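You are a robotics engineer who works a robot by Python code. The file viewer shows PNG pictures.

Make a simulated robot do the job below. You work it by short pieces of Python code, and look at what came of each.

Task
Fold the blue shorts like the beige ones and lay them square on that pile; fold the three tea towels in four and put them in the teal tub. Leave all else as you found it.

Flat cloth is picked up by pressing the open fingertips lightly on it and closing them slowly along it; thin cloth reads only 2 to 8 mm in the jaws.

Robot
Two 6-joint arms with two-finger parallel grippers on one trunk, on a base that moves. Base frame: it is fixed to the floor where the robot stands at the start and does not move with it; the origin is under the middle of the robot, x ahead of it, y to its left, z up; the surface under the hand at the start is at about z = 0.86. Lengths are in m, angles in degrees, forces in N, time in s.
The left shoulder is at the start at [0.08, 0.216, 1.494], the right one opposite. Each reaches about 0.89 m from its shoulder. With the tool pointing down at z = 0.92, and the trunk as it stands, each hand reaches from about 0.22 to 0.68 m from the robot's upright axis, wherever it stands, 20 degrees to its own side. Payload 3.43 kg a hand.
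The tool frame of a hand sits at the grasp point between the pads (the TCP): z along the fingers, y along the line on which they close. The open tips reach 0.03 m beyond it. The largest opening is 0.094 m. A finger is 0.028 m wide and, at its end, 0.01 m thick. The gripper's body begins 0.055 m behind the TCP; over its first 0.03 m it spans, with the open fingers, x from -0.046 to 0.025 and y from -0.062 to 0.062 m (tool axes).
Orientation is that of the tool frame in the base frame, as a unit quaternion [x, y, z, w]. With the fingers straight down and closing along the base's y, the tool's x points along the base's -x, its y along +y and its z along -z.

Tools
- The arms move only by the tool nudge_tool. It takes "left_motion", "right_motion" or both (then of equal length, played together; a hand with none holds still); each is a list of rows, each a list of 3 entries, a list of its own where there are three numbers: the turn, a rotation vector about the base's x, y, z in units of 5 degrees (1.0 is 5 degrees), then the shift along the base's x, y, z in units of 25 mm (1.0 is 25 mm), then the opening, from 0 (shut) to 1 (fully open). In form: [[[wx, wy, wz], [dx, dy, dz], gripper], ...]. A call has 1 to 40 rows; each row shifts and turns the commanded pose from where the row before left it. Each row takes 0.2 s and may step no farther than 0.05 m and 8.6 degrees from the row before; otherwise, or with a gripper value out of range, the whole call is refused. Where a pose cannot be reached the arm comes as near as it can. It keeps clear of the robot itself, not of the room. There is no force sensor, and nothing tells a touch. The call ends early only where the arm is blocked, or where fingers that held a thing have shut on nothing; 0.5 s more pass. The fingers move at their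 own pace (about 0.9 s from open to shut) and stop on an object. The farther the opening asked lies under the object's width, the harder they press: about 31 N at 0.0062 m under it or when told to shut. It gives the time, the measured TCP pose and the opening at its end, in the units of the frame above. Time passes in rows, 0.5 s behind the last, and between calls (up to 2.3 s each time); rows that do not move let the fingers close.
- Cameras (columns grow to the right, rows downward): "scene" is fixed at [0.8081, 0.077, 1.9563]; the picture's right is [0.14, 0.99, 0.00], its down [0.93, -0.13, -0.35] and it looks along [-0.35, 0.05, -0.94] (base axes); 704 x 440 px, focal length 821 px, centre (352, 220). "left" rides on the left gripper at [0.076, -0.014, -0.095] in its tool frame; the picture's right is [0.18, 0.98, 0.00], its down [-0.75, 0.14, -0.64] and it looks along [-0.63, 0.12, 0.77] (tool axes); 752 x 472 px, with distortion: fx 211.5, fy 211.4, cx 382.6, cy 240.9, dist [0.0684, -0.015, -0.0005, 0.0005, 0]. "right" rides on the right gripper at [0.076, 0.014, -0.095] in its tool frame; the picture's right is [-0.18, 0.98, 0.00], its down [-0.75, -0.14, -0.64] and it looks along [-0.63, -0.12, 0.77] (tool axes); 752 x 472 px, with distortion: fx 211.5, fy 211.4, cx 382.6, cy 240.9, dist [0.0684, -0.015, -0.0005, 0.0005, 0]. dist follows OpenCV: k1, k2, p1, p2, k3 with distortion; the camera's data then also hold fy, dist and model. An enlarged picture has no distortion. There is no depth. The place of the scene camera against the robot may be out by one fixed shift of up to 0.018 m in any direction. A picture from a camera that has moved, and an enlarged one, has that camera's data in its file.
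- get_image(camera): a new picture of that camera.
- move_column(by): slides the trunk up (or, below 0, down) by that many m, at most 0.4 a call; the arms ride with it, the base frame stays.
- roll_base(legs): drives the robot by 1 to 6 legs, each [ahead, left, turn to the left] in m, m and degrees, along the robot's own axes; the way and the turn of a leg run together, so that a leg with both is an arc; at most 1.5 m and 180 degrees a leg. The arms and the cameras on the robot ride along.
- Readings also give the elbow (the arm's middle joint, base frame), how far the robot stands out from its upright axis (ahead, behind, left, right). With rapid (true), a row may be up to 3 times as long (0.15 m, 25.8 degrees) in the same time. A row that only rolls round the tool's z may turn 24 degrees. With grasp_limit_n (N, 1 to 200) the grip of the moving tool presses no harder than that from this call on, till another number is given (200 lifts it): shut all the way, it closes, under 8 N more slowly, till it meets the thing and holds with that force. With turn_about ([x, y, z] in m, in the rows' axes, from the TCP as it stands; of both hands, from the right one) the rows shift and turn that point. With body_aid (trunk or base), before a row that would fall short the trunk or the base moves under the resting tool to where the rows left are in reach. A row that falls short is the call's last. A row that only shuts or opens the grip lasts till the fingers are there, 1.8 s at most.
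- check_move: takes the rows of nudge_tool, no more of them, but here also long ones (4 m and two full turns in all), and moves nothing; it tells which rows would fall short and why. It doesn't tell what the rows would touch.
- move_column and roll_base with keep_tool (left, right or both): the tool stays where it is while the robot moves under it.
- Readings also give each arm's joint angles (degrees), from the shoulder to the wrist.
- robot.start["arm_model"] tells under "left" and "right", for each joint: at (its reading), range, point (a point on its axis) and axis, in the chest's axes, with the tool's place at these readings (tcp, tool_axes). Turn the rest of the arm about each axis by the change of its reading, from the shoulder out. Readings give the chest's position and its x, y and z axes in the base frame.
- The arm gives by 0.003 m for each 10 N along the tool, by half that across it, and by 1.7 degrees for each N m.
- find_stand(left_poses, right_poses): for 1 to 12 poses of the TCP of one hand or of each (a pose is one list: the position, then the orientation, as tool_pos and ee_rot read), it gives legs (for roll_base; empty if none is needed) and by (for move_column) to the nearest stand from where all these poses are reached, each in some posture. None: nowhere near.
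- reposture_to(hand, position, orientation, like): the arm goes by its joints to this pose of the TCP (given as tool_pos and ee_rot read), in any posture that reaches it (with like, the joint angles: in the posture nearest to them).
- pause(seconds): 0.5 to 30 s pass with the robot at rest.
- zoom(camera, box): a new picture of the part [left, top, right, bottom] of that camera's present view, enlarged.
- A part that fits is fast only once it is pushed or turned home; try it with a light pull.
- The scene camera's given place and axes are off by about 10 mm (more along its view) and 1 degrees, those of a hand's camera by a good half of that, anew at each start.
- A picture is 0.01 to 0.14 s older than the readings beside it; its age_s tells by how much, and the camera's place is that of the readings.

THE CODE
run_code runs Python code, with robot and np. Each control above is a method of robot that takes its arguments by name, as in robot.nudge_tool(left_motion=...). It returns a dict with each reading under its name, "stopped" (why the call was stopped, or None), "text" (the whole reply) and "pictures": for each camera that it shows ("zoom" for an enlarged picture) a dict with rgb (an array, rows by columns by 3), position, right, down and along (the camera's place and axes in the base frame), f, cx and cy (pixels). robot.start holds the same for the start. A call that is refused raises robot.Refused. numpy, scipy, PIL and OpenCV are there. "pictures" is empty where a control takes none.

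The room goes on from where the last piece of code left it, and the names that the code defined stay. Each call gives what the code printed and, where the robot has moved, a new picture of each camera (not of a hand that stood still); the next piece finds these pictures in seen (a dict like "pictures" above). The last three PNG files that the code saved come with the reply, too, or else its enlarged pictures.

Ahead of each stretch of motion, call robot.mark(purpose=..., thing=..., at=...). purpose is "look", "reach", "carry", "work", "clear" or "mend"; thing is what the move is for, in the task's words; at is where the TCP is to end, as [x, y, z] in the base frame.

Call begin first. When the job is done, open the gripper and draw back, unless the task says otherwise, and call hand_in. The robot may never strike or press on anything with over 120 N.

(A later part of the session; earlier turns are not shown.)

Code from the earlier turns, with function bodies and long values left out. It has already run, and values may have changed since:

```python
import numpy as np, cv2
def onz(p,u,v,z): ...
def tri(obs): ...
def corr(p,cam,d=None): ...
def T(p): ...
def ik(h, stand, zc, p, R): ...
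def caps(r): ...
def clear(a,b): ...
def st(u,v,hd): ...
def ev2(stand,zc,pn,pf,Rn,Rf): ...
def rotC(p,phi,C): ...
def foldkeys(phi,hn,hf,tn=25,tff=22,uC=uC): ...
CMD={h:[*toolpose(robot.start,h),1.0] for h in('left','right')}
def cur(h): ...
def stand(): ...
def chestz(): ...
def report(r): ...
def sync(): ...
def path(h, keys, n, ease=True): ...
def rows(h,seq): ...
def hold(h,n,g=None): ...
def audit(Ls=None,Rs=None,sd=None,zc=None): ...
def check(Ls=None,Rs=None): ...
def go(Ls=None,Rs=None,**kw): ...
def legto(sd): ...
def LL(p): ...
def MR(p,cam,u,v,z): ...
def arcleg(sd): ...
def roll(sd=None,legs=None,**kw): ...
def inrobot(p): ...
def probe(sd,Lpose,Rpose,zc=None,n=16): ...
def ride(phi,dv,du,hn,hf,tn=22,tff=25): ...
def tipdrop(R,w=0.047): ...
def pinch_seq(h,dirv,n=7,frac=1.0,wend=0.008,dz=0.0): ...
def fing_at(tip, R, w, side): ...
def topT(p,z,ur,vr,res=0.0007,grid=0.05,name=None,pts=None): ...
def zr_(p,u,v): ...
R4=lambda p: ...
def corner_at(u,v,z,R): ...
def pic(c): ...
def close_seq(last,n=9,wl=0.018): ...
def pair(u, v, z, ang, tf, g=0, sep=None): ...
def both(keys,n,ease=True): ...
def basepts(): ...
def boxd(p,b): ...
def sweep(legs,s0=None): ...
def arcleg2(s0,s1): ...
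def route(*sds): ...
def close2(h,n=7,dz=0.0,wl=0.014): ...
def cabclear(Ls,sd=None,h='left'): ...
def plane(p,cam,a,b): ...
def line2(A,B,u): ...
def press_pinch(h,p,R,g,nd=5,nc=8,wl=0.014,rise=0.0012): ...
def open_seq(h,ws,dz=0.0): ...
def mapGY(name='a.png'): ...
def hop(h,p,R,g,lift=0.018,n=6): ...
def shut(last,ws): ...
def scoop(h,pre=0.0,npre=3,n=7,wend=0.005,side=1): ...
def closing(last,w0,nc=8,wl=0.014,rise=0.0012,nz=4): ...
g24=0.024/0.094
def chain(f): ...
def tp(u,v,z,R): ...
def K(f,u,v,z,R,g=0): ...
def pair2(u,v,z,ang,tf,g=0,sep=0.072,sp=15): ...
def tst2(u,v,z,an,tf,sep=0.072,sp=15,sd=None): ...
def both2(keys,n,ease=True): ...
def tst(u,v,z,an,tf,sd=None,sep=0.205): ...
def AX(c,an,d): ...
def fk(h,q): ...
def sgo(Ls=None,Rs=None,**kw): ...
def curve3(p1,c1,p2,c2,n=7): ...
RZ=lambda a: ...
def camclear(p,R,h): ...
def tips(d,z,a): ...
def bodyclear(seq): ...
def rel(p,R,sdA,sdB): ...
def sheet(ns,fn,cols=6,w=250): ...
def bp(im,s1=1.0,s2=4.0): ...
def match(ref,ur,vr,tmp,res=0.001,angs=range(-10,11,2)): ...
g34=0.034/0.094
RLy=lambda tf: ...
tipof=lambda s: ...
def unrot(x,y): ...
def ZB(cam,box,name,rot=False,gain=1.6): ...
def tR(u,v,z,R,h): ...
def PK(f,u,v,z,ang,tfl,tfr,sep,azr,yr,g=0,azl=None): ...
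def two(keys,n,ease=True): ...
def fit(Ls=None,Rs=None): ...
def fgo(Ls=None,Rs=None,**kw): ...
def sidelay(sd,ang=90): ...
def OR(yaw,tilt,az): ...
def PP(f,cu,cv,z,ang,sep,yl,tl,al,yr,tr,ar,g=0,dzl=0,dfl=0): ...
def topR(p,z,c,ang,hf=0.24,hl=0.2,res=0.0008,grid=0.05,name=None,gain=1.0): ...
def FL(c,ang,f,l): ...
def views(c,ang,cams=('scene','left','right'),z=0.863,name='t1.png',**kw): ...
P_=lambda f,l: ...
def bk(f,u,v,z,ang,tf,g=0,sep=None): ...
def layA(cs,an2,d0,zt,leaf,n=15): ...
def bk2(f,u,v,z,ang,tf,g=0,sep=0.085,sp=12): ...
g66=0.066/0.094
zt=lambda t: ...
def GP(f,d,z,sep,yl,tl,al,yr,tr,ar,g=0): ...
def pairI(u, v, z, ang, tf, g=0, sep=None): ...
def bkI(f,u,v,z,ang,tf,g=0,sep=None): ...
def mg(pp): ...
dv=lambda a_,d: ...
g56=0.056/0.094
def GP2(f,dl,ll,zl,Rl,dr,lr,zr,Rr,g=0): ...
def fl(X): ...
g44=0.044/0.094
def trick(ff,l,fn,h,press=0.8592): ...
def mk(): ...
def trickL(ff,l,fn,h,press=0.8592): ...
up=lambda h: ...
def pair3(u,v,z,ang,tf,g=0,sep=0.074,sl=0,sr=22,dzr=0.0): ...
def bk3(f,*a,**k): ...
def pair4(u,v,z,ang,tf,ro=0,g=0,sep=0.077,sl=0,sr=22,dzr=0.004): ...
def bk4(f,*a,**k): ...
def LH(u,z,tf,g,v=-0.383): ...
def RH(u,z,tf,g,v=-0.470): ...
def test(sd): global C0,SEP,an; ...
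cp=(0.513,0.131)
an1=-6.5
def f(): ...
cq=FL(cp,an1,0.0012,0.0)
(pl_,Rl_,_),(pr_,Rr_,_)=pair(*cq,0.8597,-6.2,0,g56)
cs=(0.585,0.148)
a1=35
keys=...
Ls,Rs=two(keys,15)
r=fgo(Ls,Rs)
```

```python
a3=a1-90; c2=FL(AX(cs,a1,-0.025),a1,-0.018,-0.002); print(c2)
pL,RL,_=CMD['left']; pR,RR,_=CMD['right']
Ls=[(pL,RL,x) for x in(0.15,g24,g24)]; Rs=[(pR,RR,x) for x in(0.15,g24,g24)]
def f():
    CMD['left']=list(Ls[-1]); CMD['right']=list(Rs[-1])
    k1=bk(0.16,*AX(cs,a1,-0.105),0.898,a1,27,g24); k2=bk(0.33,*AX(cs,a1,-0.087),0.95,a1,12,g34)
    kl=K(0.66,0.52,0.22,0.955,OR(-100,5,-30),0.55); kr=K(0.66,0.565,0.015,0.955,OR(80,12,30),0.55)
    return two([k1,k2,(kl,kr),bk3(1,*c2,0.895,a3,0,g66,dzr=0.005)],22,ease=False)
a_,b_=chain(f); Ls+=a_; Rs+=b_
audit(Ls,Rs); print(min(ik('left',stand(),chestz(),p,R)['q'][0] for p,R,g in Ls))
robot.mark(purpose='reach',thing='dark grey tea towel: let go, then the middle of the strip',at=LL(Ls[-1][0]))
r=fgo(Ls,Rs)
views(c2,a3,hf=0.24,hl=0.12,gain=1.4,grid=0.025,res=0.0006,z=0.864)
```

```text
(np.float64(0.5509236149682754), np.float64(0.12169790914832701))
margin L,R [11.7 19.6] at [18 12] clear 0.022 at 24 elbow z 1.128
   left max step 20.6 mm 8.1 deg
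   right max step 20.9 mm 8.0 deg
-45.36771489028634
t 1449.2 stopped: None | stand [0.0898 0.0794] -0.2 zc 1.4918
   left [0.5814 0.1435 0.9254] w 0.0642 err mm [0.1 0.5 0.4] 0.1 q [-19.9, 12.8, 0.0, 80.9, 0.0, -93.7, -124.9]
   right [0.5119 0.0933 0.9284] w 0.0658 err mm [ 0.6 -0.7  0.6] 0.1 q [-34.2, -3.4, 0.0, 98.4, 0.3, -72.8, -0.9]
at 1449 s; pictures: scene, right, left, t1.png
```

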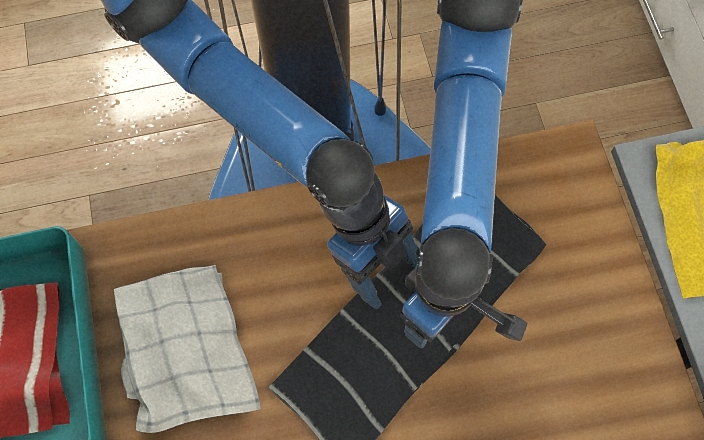

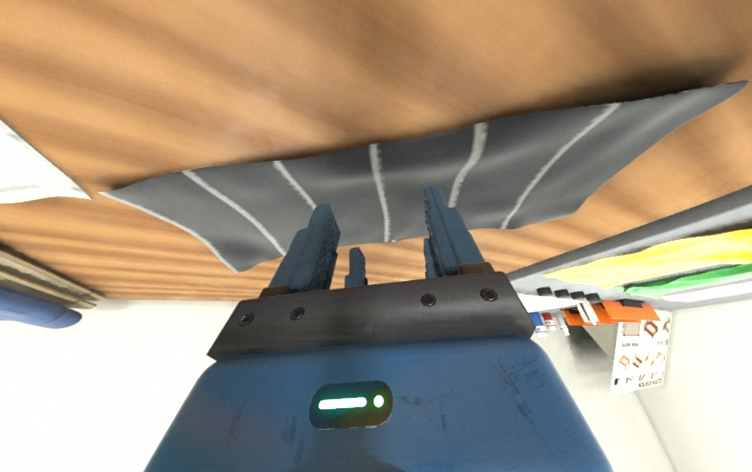

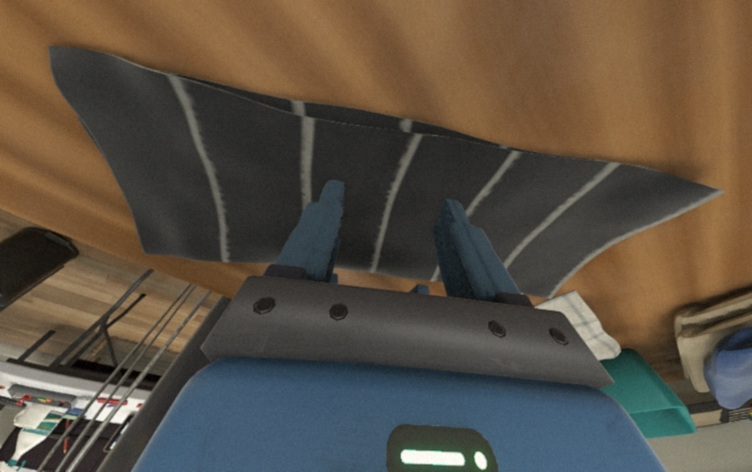

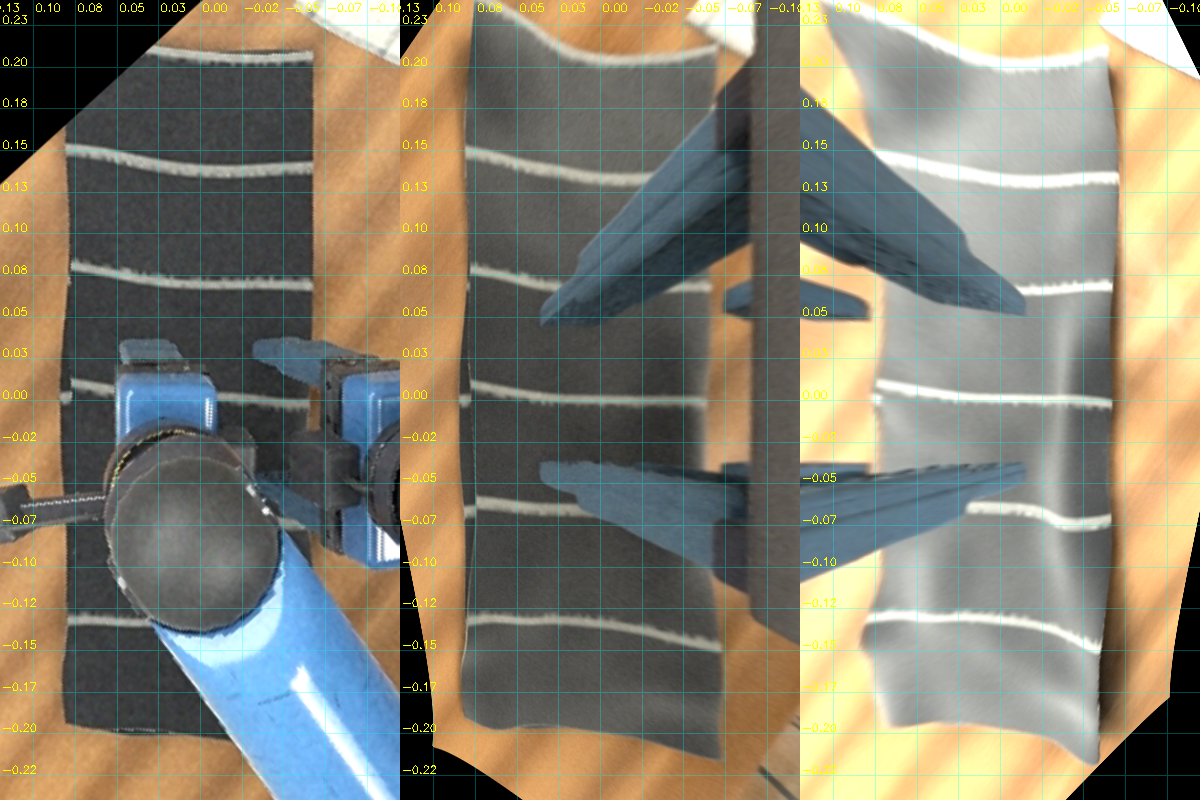

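```python
c2=FL(c2,a3,0.0035,0.0); a3=-57
(pl_,Rl_,_),(pr_,Rr_,_)=pair3(*c2,0.8610,a3,0,g66,dzr=0.0050)
Ls=press_pinch('left',pl_,Rl_,g66,nd=5,nc=10,wl=0.016,rise=0.0008); Rs=press_pinch('right',pr_,Rr_,g66,nd=5,nc=10,wl=0.016,rise=0.0008)
def f():
    CMD['left']=list(Ls[-1]); CMD['right']=list(Rs[-1])
    return two([bk3(1,*c2,0.897,a3,0,0,sep=0.076,dzr=0.004)],5)
a_,b_=chain(f); Ls+=a_; Rs+=b_
audit(Ls,Rs)
robot.mark(purpose='reach',thing='dark grey tea towel: pinch the middle of the strip',at=LL(pl_))
r=fgo(Ls,Rs)
if r['stopped']: sync()
a=ZB('right',[300,120,460,240],'a.png',rot=True,gain=1.3)
b=ZB('left',[335,110,475,220],'b.png',rot=True,gain=2.0)
ps=ZB('scene',[400,305,510,375],'c.png',False,1.9)
```

```text
margin L,R [21.5 42. ] at [24 24] clear 0.022 at 0 elbow z 1.128
   left max step 8.9 mm 0.8 deg
   right max step 8.7 mm 0.8 deg
t 1456.7 stopped: None | stand [0.0898 0.0794] -0.2 zc 1.4918
   left [0.5847 0.1398 0.9282] w 0.0049 err mm [-0.1  0.3  1.2] 0.2 q [-20.3, 13.7, 0.0, 80.3, -0.1, -94.1, -126.6]
   right [0.5127 0.0915 0.9299] w 0.0039 err mm [ 1.1 -0.4  1.1] 0.3 q [-34.2, -3.3, 0.0, 98.6, -0.4, -73.4, 1.0]
at 1457 s; pictures: scene, right, left, a.png, b.png, c.png
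```

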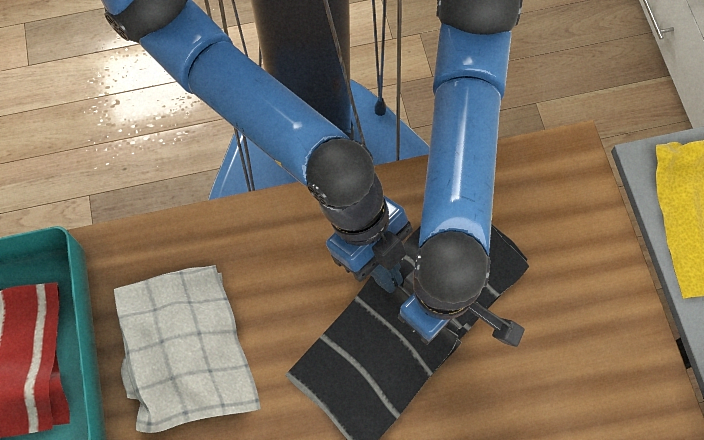

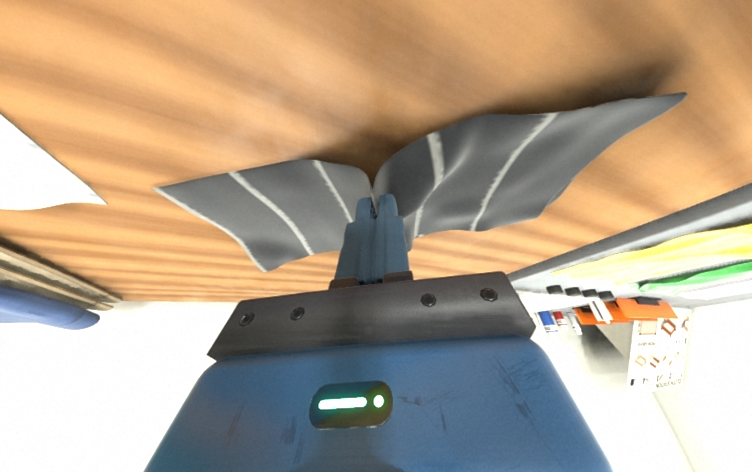

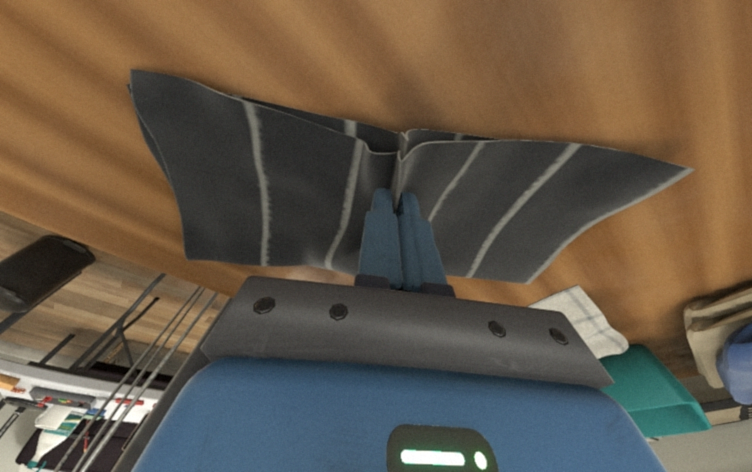

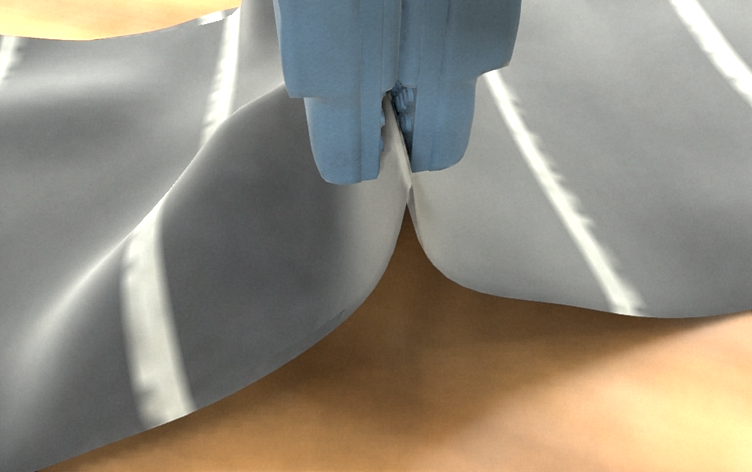

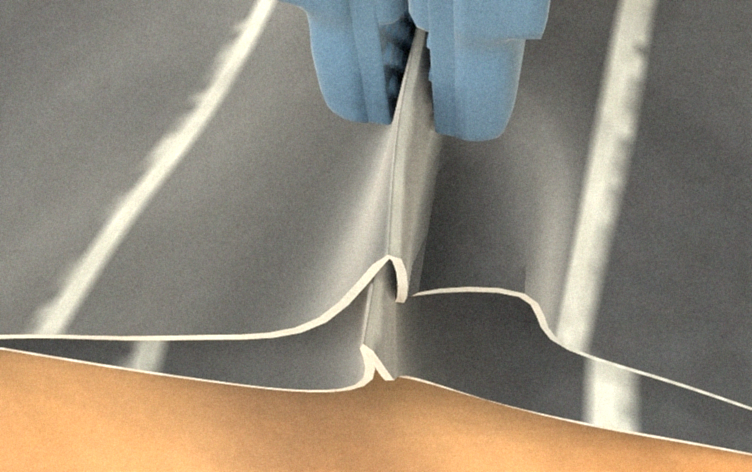

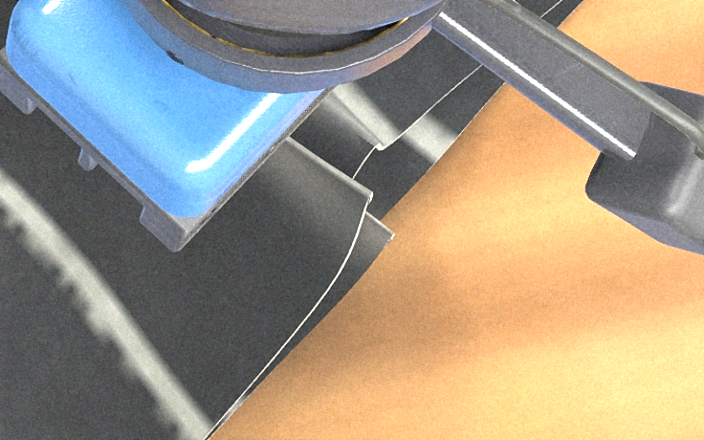

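```python
Ls,Rs=two([bk4(0.3,0.555,0.115,0.975,-53,8,-2),bk4(0.62,0.59,0.09,1.08,-33,27,-6),bk4(1,0.625,0.05,1.168,0,38,-9)],18)
audit(Ls,Rs)
robot.mark(purpose='work',thing='dark grey tea towel: second fold',at=LL(Ls[-1][0]))
r=fgo(Ls,Rs)
if r['stopped']: sync()
a=ZB('right',[320,20,600,290],'a.png',rot=False,gain=1.3)
b=ZB('left',[190,0,450,290],'b.png',rot=False,gain=1.9)
ps=ZB('scene',[310,300,502,420],'c.png',False,1.7)
```

```text
margin L,R [11.8 13.5] at [ 6 17] clear 0.024 at 14 elbow z 1.128
   left max step 23.5 mm 7.3 deg
   right max step 27.7 mm 7.3 deg
t 1460.8 stopped: None | stand [0.0898 0.0794] -0.2 zc 1.4918
   left [0.6074 0.0904 1.1875] w 0.0047 err mm [ 1.  -1.3  2.2] 0.3 q [-29.6, 11.4, 0.0, 124.6, -11.5, -98.1, -62.6]
   right [0.6091 0.0044 1.2032] w 0.0036 err mm [ 1.3 -0.4  1.8] 0.2 q [-15.9, 10.6, 0.0, 129.8, 5.4, -102.1, -81.9]
at 1462 s; pictures: scene, right, left, a.png, b.png, c.png
```

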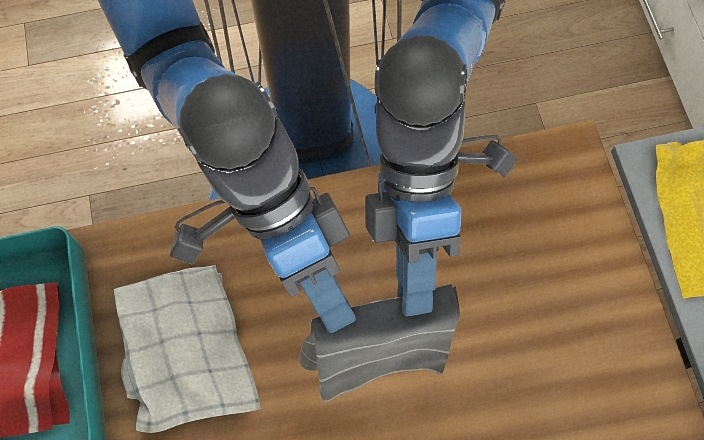

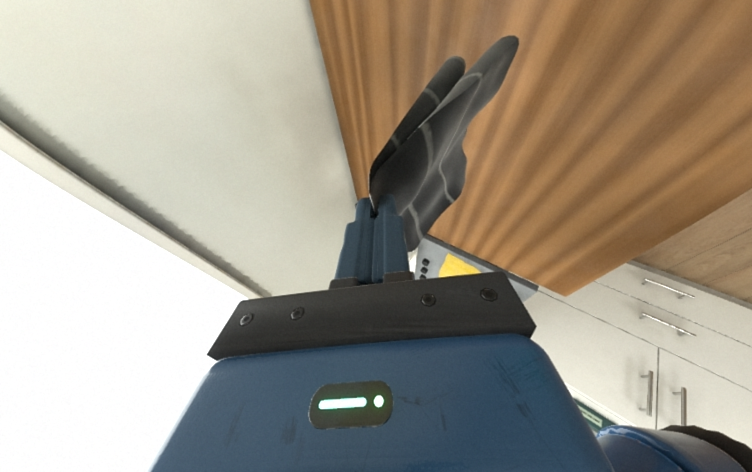

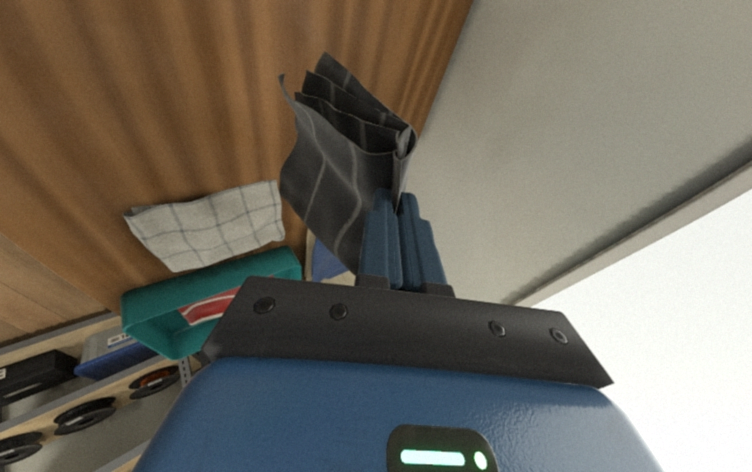

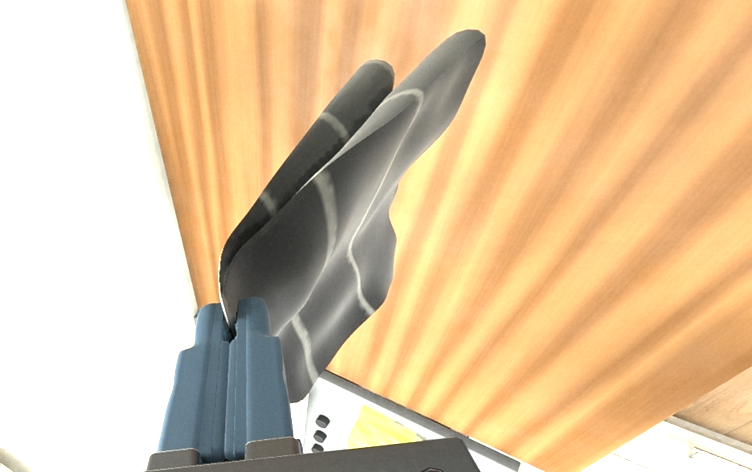

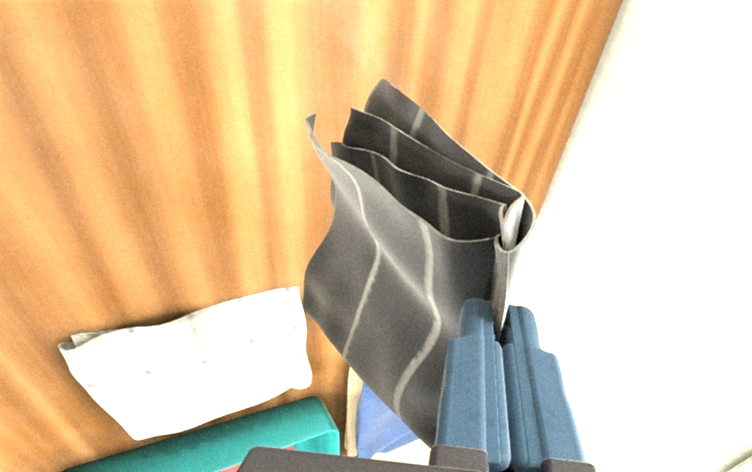

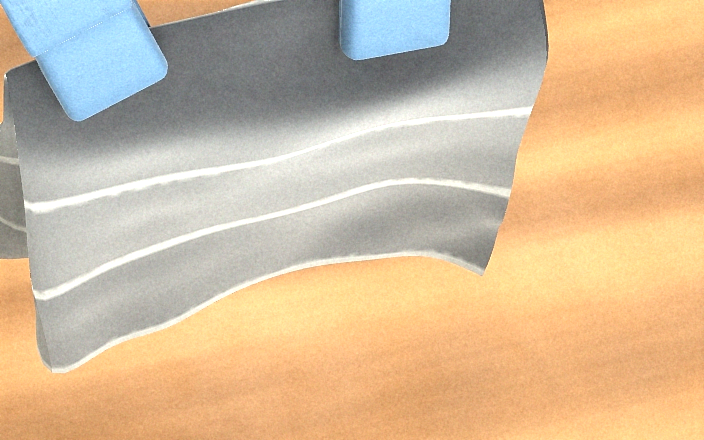

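```python
sc=corr(pic('scene'),'scene')
for nm,obs in [('far outer corner',[(b,385,80),(ps,485,274)]),('near fold corner',[(b,305,305),(a,480,33)]),('far fold corner',[(a,380,62),(ps,55,372)]),('near fold corner (scene)',[(a,480,33),(sc,302,366)])]:
    X,e=tri(obs); print(nm,np.round(T(X),3),np.round(e,4))
for z in(0.96,0.98,1.0): print(z,[np.round(T(onz(b,*p_,z))[:2],3) for p_ in[(313,116),(333,143),(352,109)]])
legs=route(st(0.06,-0.275,-8)); print(legs,sweep(legs))
```

```text
far outer corner [0.669 0.123 0.981] [0.0004 0.0004]
near fold corner [ 0.612 -0.035  0.978] [0.001 0.001]
far fold corner [ 0.666 -0.017  0.969] [0.0019 0.0019]
near fold corner (scene) [ 0.616 -0.034  0.961] [0.0037 0.0037]
0.96 [array([0.633, 0.094]), array([0.645, 0.08 ]), array([0.658, 0.1  ])]
0.98 [array([0.626, 0.1  ]), array([0.637, 0.087]), array([0.649, 0.106])]
1.0 [array([0.618, 0.106]), array([0.629, 0.093]), array([0.64 , 0.111])]
[[-0.004365499892771768, -0.3559150185478242, -7.800000000000002]] {'legR': 0.085, 'legL': 0.051, 'cab': 0.665}
at 1462 s; pictures: none, as the robot has not moved
```

```python
robot.mark(purpose='carry',thing='dark grey tea towel: to the teal tub',at=LL(pair4(0.585,-0.378,1.168,-8,38,-9)[0][0]))
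r=roll(legs=legs)
```

```text
legs [[-0.004, -0.356, -7.8]]
t 1464.4 stopped: None | stand [ 0.0618 -0.2731] -8.0 zc 1.4918
   left [ 0.5748 -0.3305  1.1873] w 0.0047 err mm [0. 0. 0.] 0.0 q [-29.6, 11.4, 0.0, 124.6, -11.4, -98.1, -62.7]
   right [ 0.5641 -0.416   1.2032] w 0.0036 err mm [0. 0. 0.] 0.0 q [-15.9, 10.3, 0.0, 130.0, 5.4, -101.7, -82.2]
at 1465 s; pictures: scene, right, left
```

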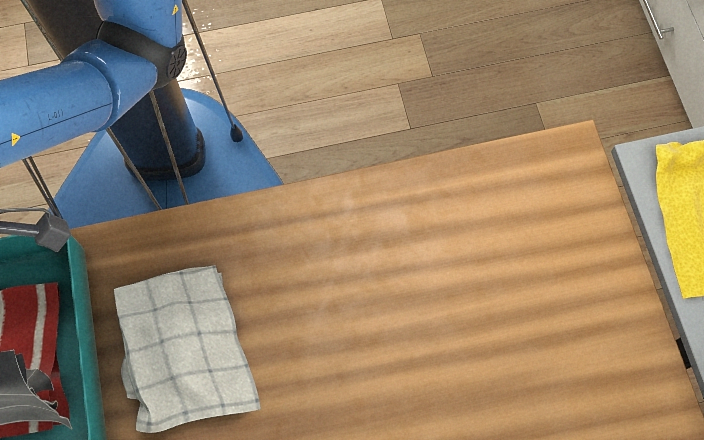

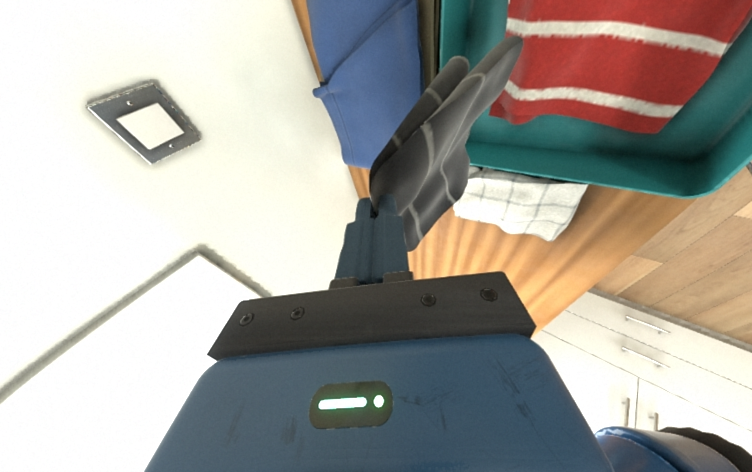

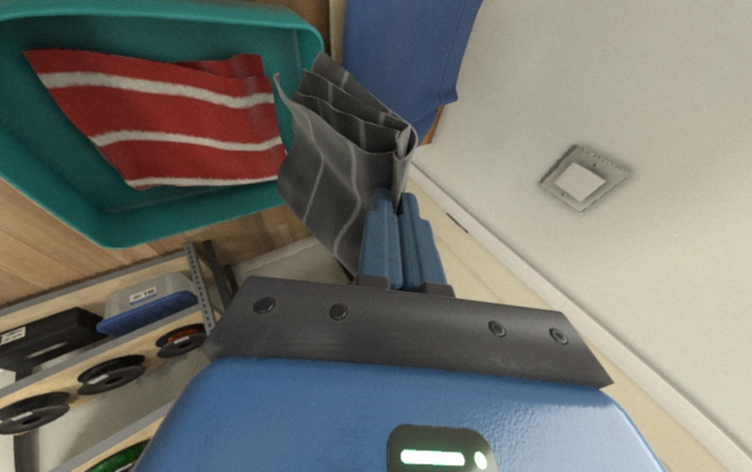

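```python
vt=-0.4135; ro=-7
keys=[bk4(0.2,0.595,vt,1.14,0,34,ro),bk4(0.38,0.611,vt,1.08,0,31,ro),bk4(0.50,0.575,vt,1.056,0,31,ro),bk4(0.65,0.535,vt,1.013,0,30,ro),bk4(0.83,0.486,vt,0.954,0,26,ro),bk4(1,0.438,vt,0.900,0,19,ro)]
Ls,Rs=two(keys,28)
audit(Ls,Rs); print(bodyclear(Ls),bodyclear(Rs),min(camclear(p,R,'left') for p,R,g in Ls),min(camclear(p,R,'right') for p,R,g in Rs))
print([tuple(np.round(T((tipof(x)+tipof(y))/2),3)) for x,y in zip(Ls,Rs)])
```

```text
margin L,R [15.1 12.5] at [4 3] clear 0.024 at 0 elbow z 1.128
   left max step 18.5 mm 1.5 deg
   right max step 18.5 mm 1.5 deg
0.0169 0.0245 0.046 0.056
[(np.float64(0.588), np.float64(-0.38), np.float64(1.171)), (np.float64(0.588), np.float64(-0.386), np.float64(1.168)), (np.float64(0.589), np.float64(-0.394), np.float64(1.165)), (np.float64(0.59), np.float64(-0.401), np.float64(1.161)), (np.float64(0.591), np.float64(-0.407), np.float64(1.155)), (np.float64(0.593), np.float64(-0.412), np.float64(1.149)), (np.float64(0.595), np.float64(-0.413), np.float64(1.141)), (np.float64(0.599), np.float64(-0.413), np.float64(1.13)), (np.float64(0.604), np.float64(-0.413), np.float64(1.116)), (np.float64(0.608), np.float64(-0.413), np.float64(1.1)), (np.float64(0.611), np.float64(-0.413), np.float64(1.085)), (np.float64(0.607), np.float64(-0.413), np.float64(1.075)), (np.float64(0.591), np.float64(-0.413), np.float64(1.067)), (np.float64(0.575), np.float64(-0.413), np.float64(1.058)), (np.float64(0.563), np.float64(-0.413), np.float64(1.046)), (np.float64(0.551), np.float64(-0.413), np.float64(1.034)), (np.float64(0.54), np.float64(-0.413), np.float64(1.02)), (np.float64(0.528), np.float64(-0.413), np.float64(1.007)), (np.float64(0.517), np.float64(-0.413), np.float64(0.993)), (np.float64(0.506), np.float64(-0.413), np.float64(0.98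)), (np.float64(0.495), np.float64(-0.413), np.float64(0.967)), (np.float64(0.485), np.float64(-0.413), np.float64(0.955)), (np.float64(0.475), np.float64(-0.413), np.float64(0.944)), (np.float64(0.466), np.float64(-0.413), np.float64(0.933)), (np.float64(0.458), np.float64(-0.413), np.float64(0.924)), (np.float64(0.45), np.float64(-0.413), np.float64(0.916)), (np.float64(0.444), np.float64(-0.413), np.float64(0.908)), (np.float64(0.438), np.float64(-0.413), np.float64(0.902))]
at 1465 s; pictures: none, as the robot has not moved
```

```python
LA,RA_=Ls,Rs
robot.mark(purpose='carry',thing='dark grey tea towel: into the teal tub',at=LL(Ls[-1][0]))
r=fgo(LA[:16],RA_[:16])
if r['stopped']: sync()
a=ZB('right',[340,0,640,230],'a.png',rot=False,gain=1.3)
b=ZB('left',[160,0,460,230],'b.png',rot=False,gain=1.9)
ps=ZB('scene',[0,340,130,440],'c.png',False,1.9)
```

```text
t 1469.4 stopped: None | stand [ 0.0618 -0.2734] -8.0 zc 1.4918
   left [ 0.5342 -0.3746  1.0532] w 0.0047 err mm [-1.4 -2.6  0.6] 0.2 q [-39.3, 6.1, 0.0, 107.3, -17.8, -87.1, -44.0]
   right [ 0.5357 -0.4611  1.0654] w 0.0036 err mm [-1.1 -1.7 -0.1] 0.4 q [-4.8, -1.4, 0.0, 117.8, 17.7, -87.8, -97.6]
at 1470 s; pictures: scene, right, left, a.png, b.png, c.png
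```

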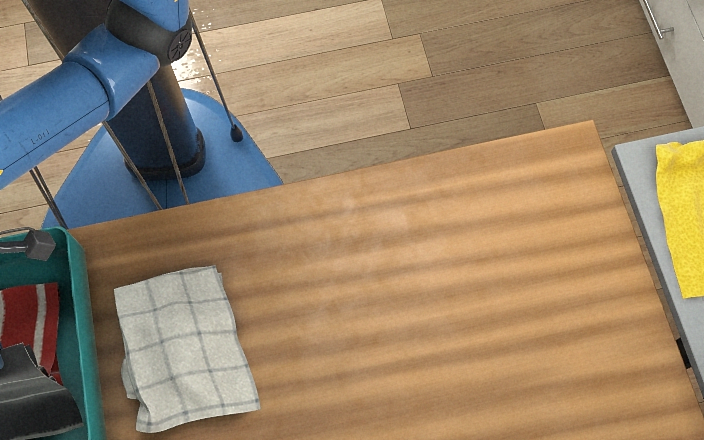

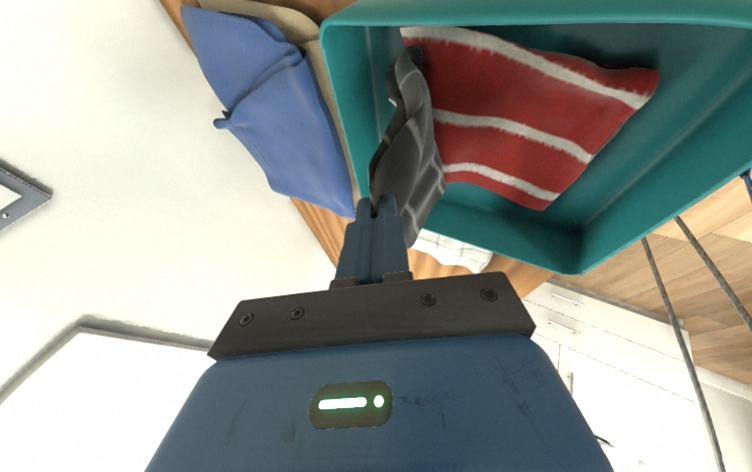

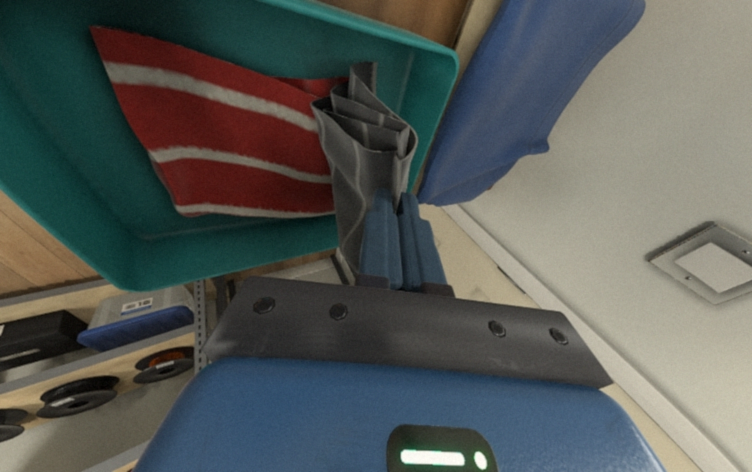

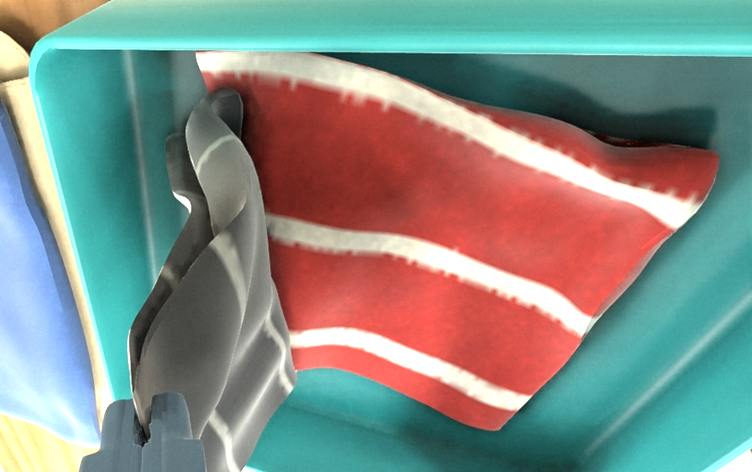

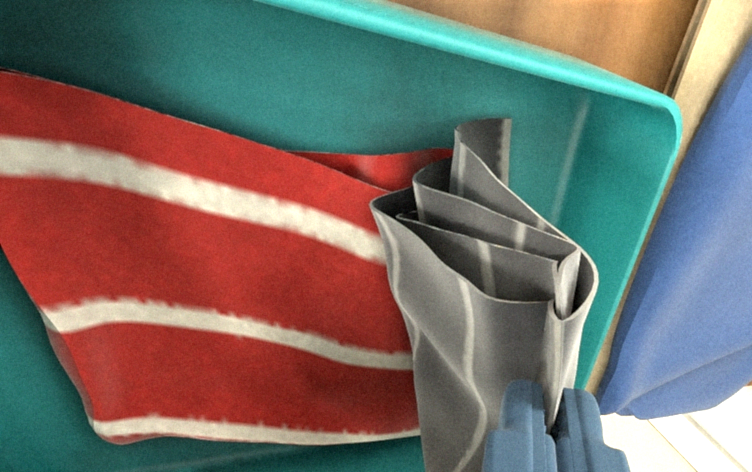

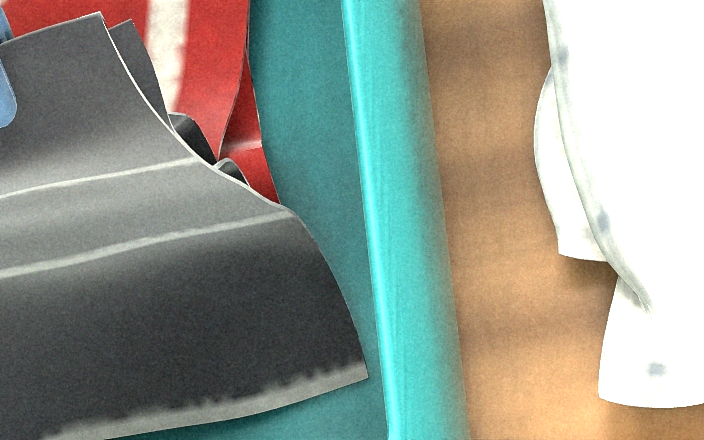

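```python
a2=ZB('right',[375,30,465,130],'a.png',rot=False,gain=1.6)
for px in[(242,97),(243,135),(212,92)]:
    print(px,[np.round(T(onz(a,*px,z)),3) for z in(0.875,0.885,0.90)])
for px in[(200,168),(235,138),(187,125)]:
    print(px,[np.round(T(onz(a,*px,z)),3) for z in(0.90,0.92,0.94)])
print(T(a['position']))
b2=ZB('left',[300,90,390,270],'b.png',rot=False,gain=2.2)
```

```text
(242, 97) [array([ 0.588, -0.495,  0.875]), array([ 0.584, -0.498,  0.885]), array([ 0.578, -0.502,  0.9  ])]
(243, 135) [array([ 0.587, -0.48 ,  0.875]), array([ 0.583, -0.484,  0.885]), array([ 0.577, -0.489,  0.9  ])]
(212, 92) [array([ 0.603, -0.496,  0.875]), array([ 0.598, -0.499,  0.885]), array([ 0.591, -0.503,  0.9  ])]
(200, 168) [array([ 0.598, -0.475,  0.9  ]), array([ 0.588, -0.484,  0.92 ]), array([ 0.578, -0.492,  0.94 ])]
(235, 138) [array([ 0.58 , -0.488,  0.9  ]), array([ 0.572, -0.495,  0.92 ]), array([ 0.564, -0.502,  0.94 ])]
(187, 125) [array([ 0.604, -0.491,  0.9  ]), array([ 0.593, -0.498,  0.92 ]), array([ 0.583, -0.505,  0.94 ])]
[ 0.4893 -0.5695  1.1242]
at 1470 s; pictures: a.png, b.png
```

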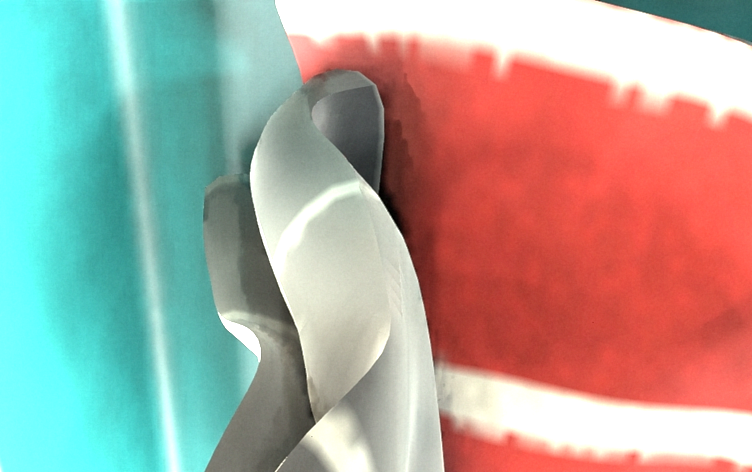

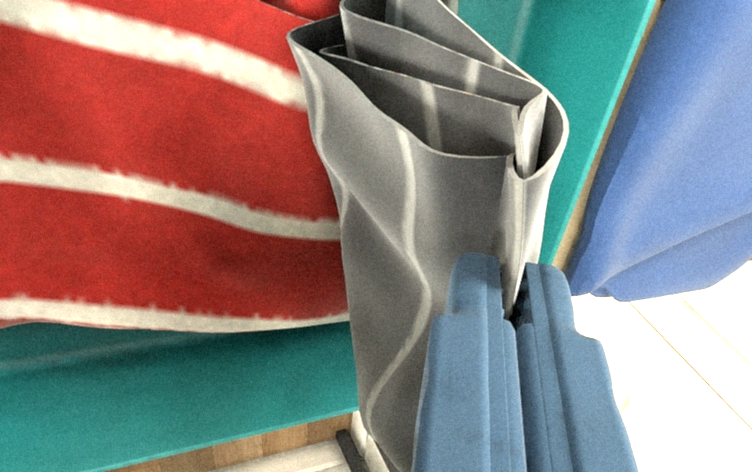

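```python
vt=-0.412
keys=[bk4(0.3,0.512,vt,1.003,0,28,ro),bk4(0.66,0.467,vt,0.948,0,23,ro),bk4(1,0.428,vt,0.902,0,15,ro)]
Ls,Rs=two(keys,13)
audit(Ls,Rs); print(bodyclear(Ls),bodyclear(Rs),min(camclear(p,R,'left') for p,R,g in Ls),min(camclear(p,R,'right') for p,R,g in Rs))
assert min(bodyclear(Ls),bodyclear(Rs))>0.012
r=fgo(Ls,Rs)
if r['stopped']: sync()
views((0.51,-0.4135),0,z=0.885,hf=0.17,hl=0.13,res=0.0006,gain=1.6,grid=0.025)
a=ZB('right',[150,100,450,290],'a.png',rot=True,gain=1.3)
b=ZB('left',[360,70,660,260],'b.png',rot=False,gain=2.0)
```

```text
margin L,R [27.9 27.2] at [0 0] clear 0.025 at 12 elbow z 1.128
   left max step 19.2 mm 1.8 deg
   right max step 19.3 mm 1.8 deg
0.0262 0.0327 0.052 0.059
t 1473.0 stopped: None | stand [ 0.0618 -0.2734] -8.0 zc 1.4918
   left [ 0.4199 -0.3735  0.9261] w 0.0047 err mm [-0.1 -3.2  0. ] 0.4 q [-46.9, -2.8, 0.0, 98.5, -8.7, -81.4, -33.8]
   right [ 0.4202 -0.4596  0.9387] w 0.0036 err mm [-0.4 -2.   0. ] 0.2 q [-4.9, -15.2, 0.0, 111.4, 16.3, -83.0, -97.1]
at 1473 s; pictures: scene, right, left, t1.png, a.png, b.png
```

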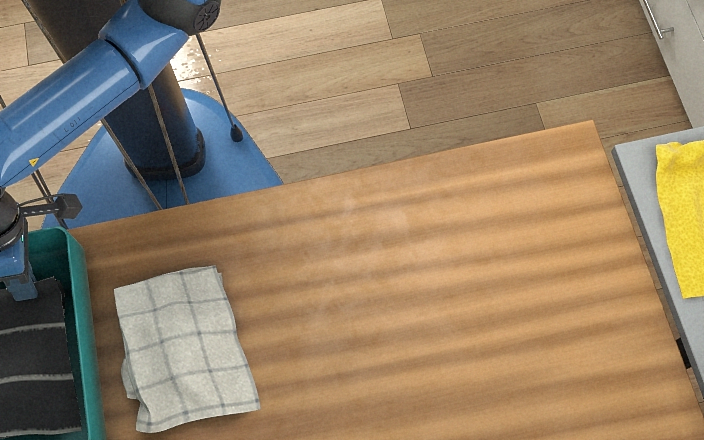

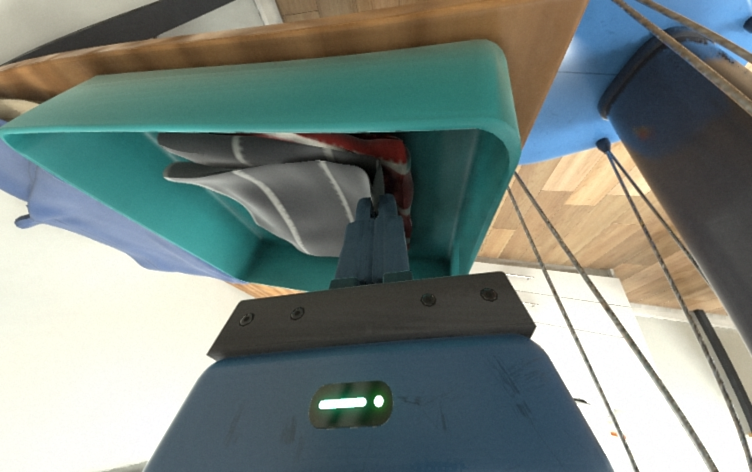

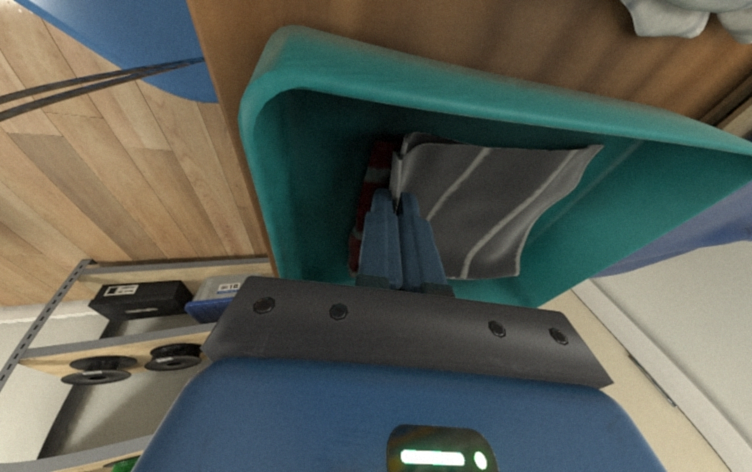

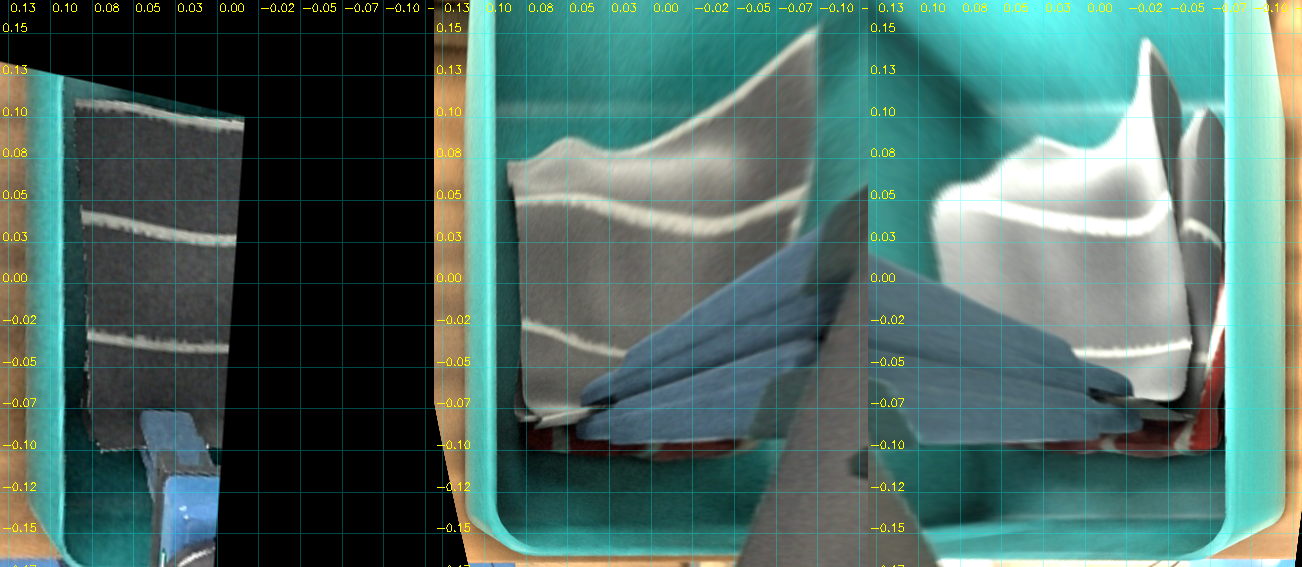

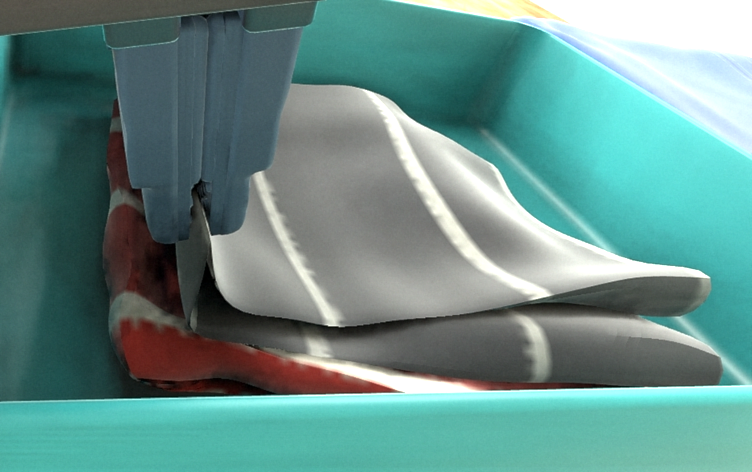

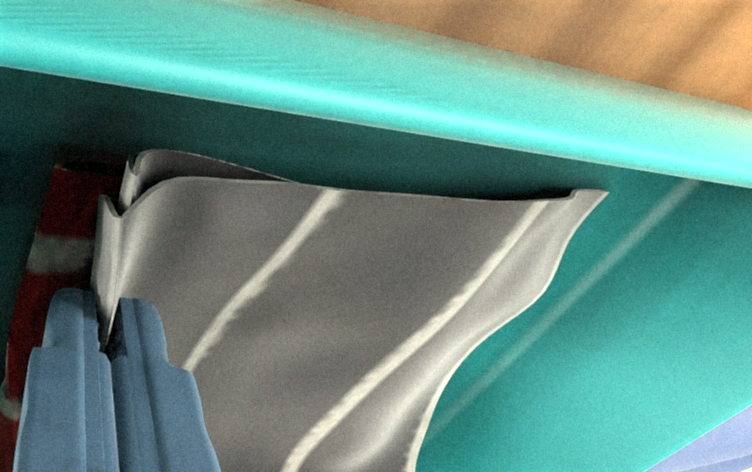

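```python
keys=[bk4(0.25,0.427,vt,0.902,0,14,ro,g24),bk4(0.7,0.414,vt,0.898,0,4,ro,g24),bk4(1,0.409,vt,0.893,0,1,ro,g24)]
Ls,Rs=two(keys,7,ease=False)
vw=-0.200
def f():
    CMD['left']=list(Ls[-1]); CMD['right']=list(Rs[-1])
    return two([bk4(0.2,0.412,vt,0.935,0,2,ro,g24,sep=0.08),bk4(0.38,0.425,vt+0.015,0.985,0,8,-9,g34,sep=0.085),bk4(0.78,0.445,vw-0.015,0.985,0,14,-10,g44,sep=0.08),bk4(1,0.452,vw,0.935,0,15,-10,g44,sep=0.078)],20)
a_,b_=chain(f); Ls+=a_; Rs+=b_
audit(Ls,Rs); print(bodyclear(Ls),bodyclear(Rs),min(camclear(p,R,'right') for p,R,g in Rs),min(ik('left',stand(),chestz(),p,R)['q'][0] for p,R,g in Ls),min(ik('right',stand(),chestz(),p,R)['q'][0] for p,R,g in Rs))
print([tuple(float(y) for y in np.round(T(tipof(x))[1:],3)) for x in Ls[7:]])
print([tuple(float(y) for y in np.round(T(tipof(x))[1:],3)) for x in Rs[7:]])
```

```text
margin L,R [15.8  9.2] at [13 13] clear 0.025 at 5 elbow z 1.128
   left max step 37.2 mm 4.0 deg
   right max step 38.7 mm 4.0 deg
0.0267 0.0333 0.056 -46.308543739234075 -44.46900107888892
[(-0.374, 0.894), (-0.374, 0.9), (-0.373, 0.909), (-0.373, 0.919), (-0.372, 0.931), (-0.37, 0.948), (-0.364, 0.968), (-0.356, 0.978), (-0.339, 0.978), (-0.31, 0.978), (-0.274, 0.978), (-0.237, 0.978), (-0.205, 0.978), (-0.183, 0.978), (-0.174, 0.978), (-0.169, 0.971), (-0.165, 0.96), (-0.163, 0.948), (-0.162, 0.937), (-0.162, 0.928)]
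[(-0.45, 0.907), (-0.451, 0.914), (-0.451, 0.922), (-0.451, 0.932), (-0.451, 0.945), (-0.45, 0.963), (-0.446, 0.984), (-0.439, 0.996), (-0.424, 0.996), (-0.394, 0.996), (-0.357, 0.996), (-0.318, 0.996), (-0.285, 0.996), (-0.262, 0.996), (-0.252, 0.995), (-0.246, 0.989), (-0.242, 0.978), (-0.239, 0.966), (-0.238, 0.955), (-0.238, 0.946)]
at 1473 s; pictures: none, as the robot has not moved
```

```python
robot.mark(purpose='clear',thing='dark grey tea towel',at=LL(Ls[13][0]))
r=fgo(Ls[:14],Rs[:14]) if False else None
robot.mark(purpose='reach',thing='white checked tea towel: its fold, after letting go of the grey one',at=LL(Ls[-1][0]))
r=fgo(Ls,Rs)
b=ZB('left',[310,80,510,230],'b.png',rot=True,gain=1.3)
a=ZB('right',[270,110,470,250],'a.png',rot=True,gain=0.85)
views((0.50,vw),0,z=0.872,hf=0.11,hl=0.11,res=0.0005,gain=1.0,grid=0.025)
```

```text
t 1478.9 stopped: None | stand [ 0.0618 -0.2734] -8.0 zc 1.4918
   left [ 0.4437 -0.1588  0.9568] w 0.0432 err mm [-0.3 -2.2  0. ] 0.3 q [-5.1, -20.6, 0.0, 119.5, 6.2, -82.2, -75.6]
   right [ 0.4444 -0.2462  0.9743] w 0.0426 err mm [-0.2 -2.2  0.2] 0.2 q [-44.4, -0.2, 0.0, 103.9, 1.8, -85.0, -57.7]
at 1479 s; pictures: scene, right, left, b.png, a.png, t1.png
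```

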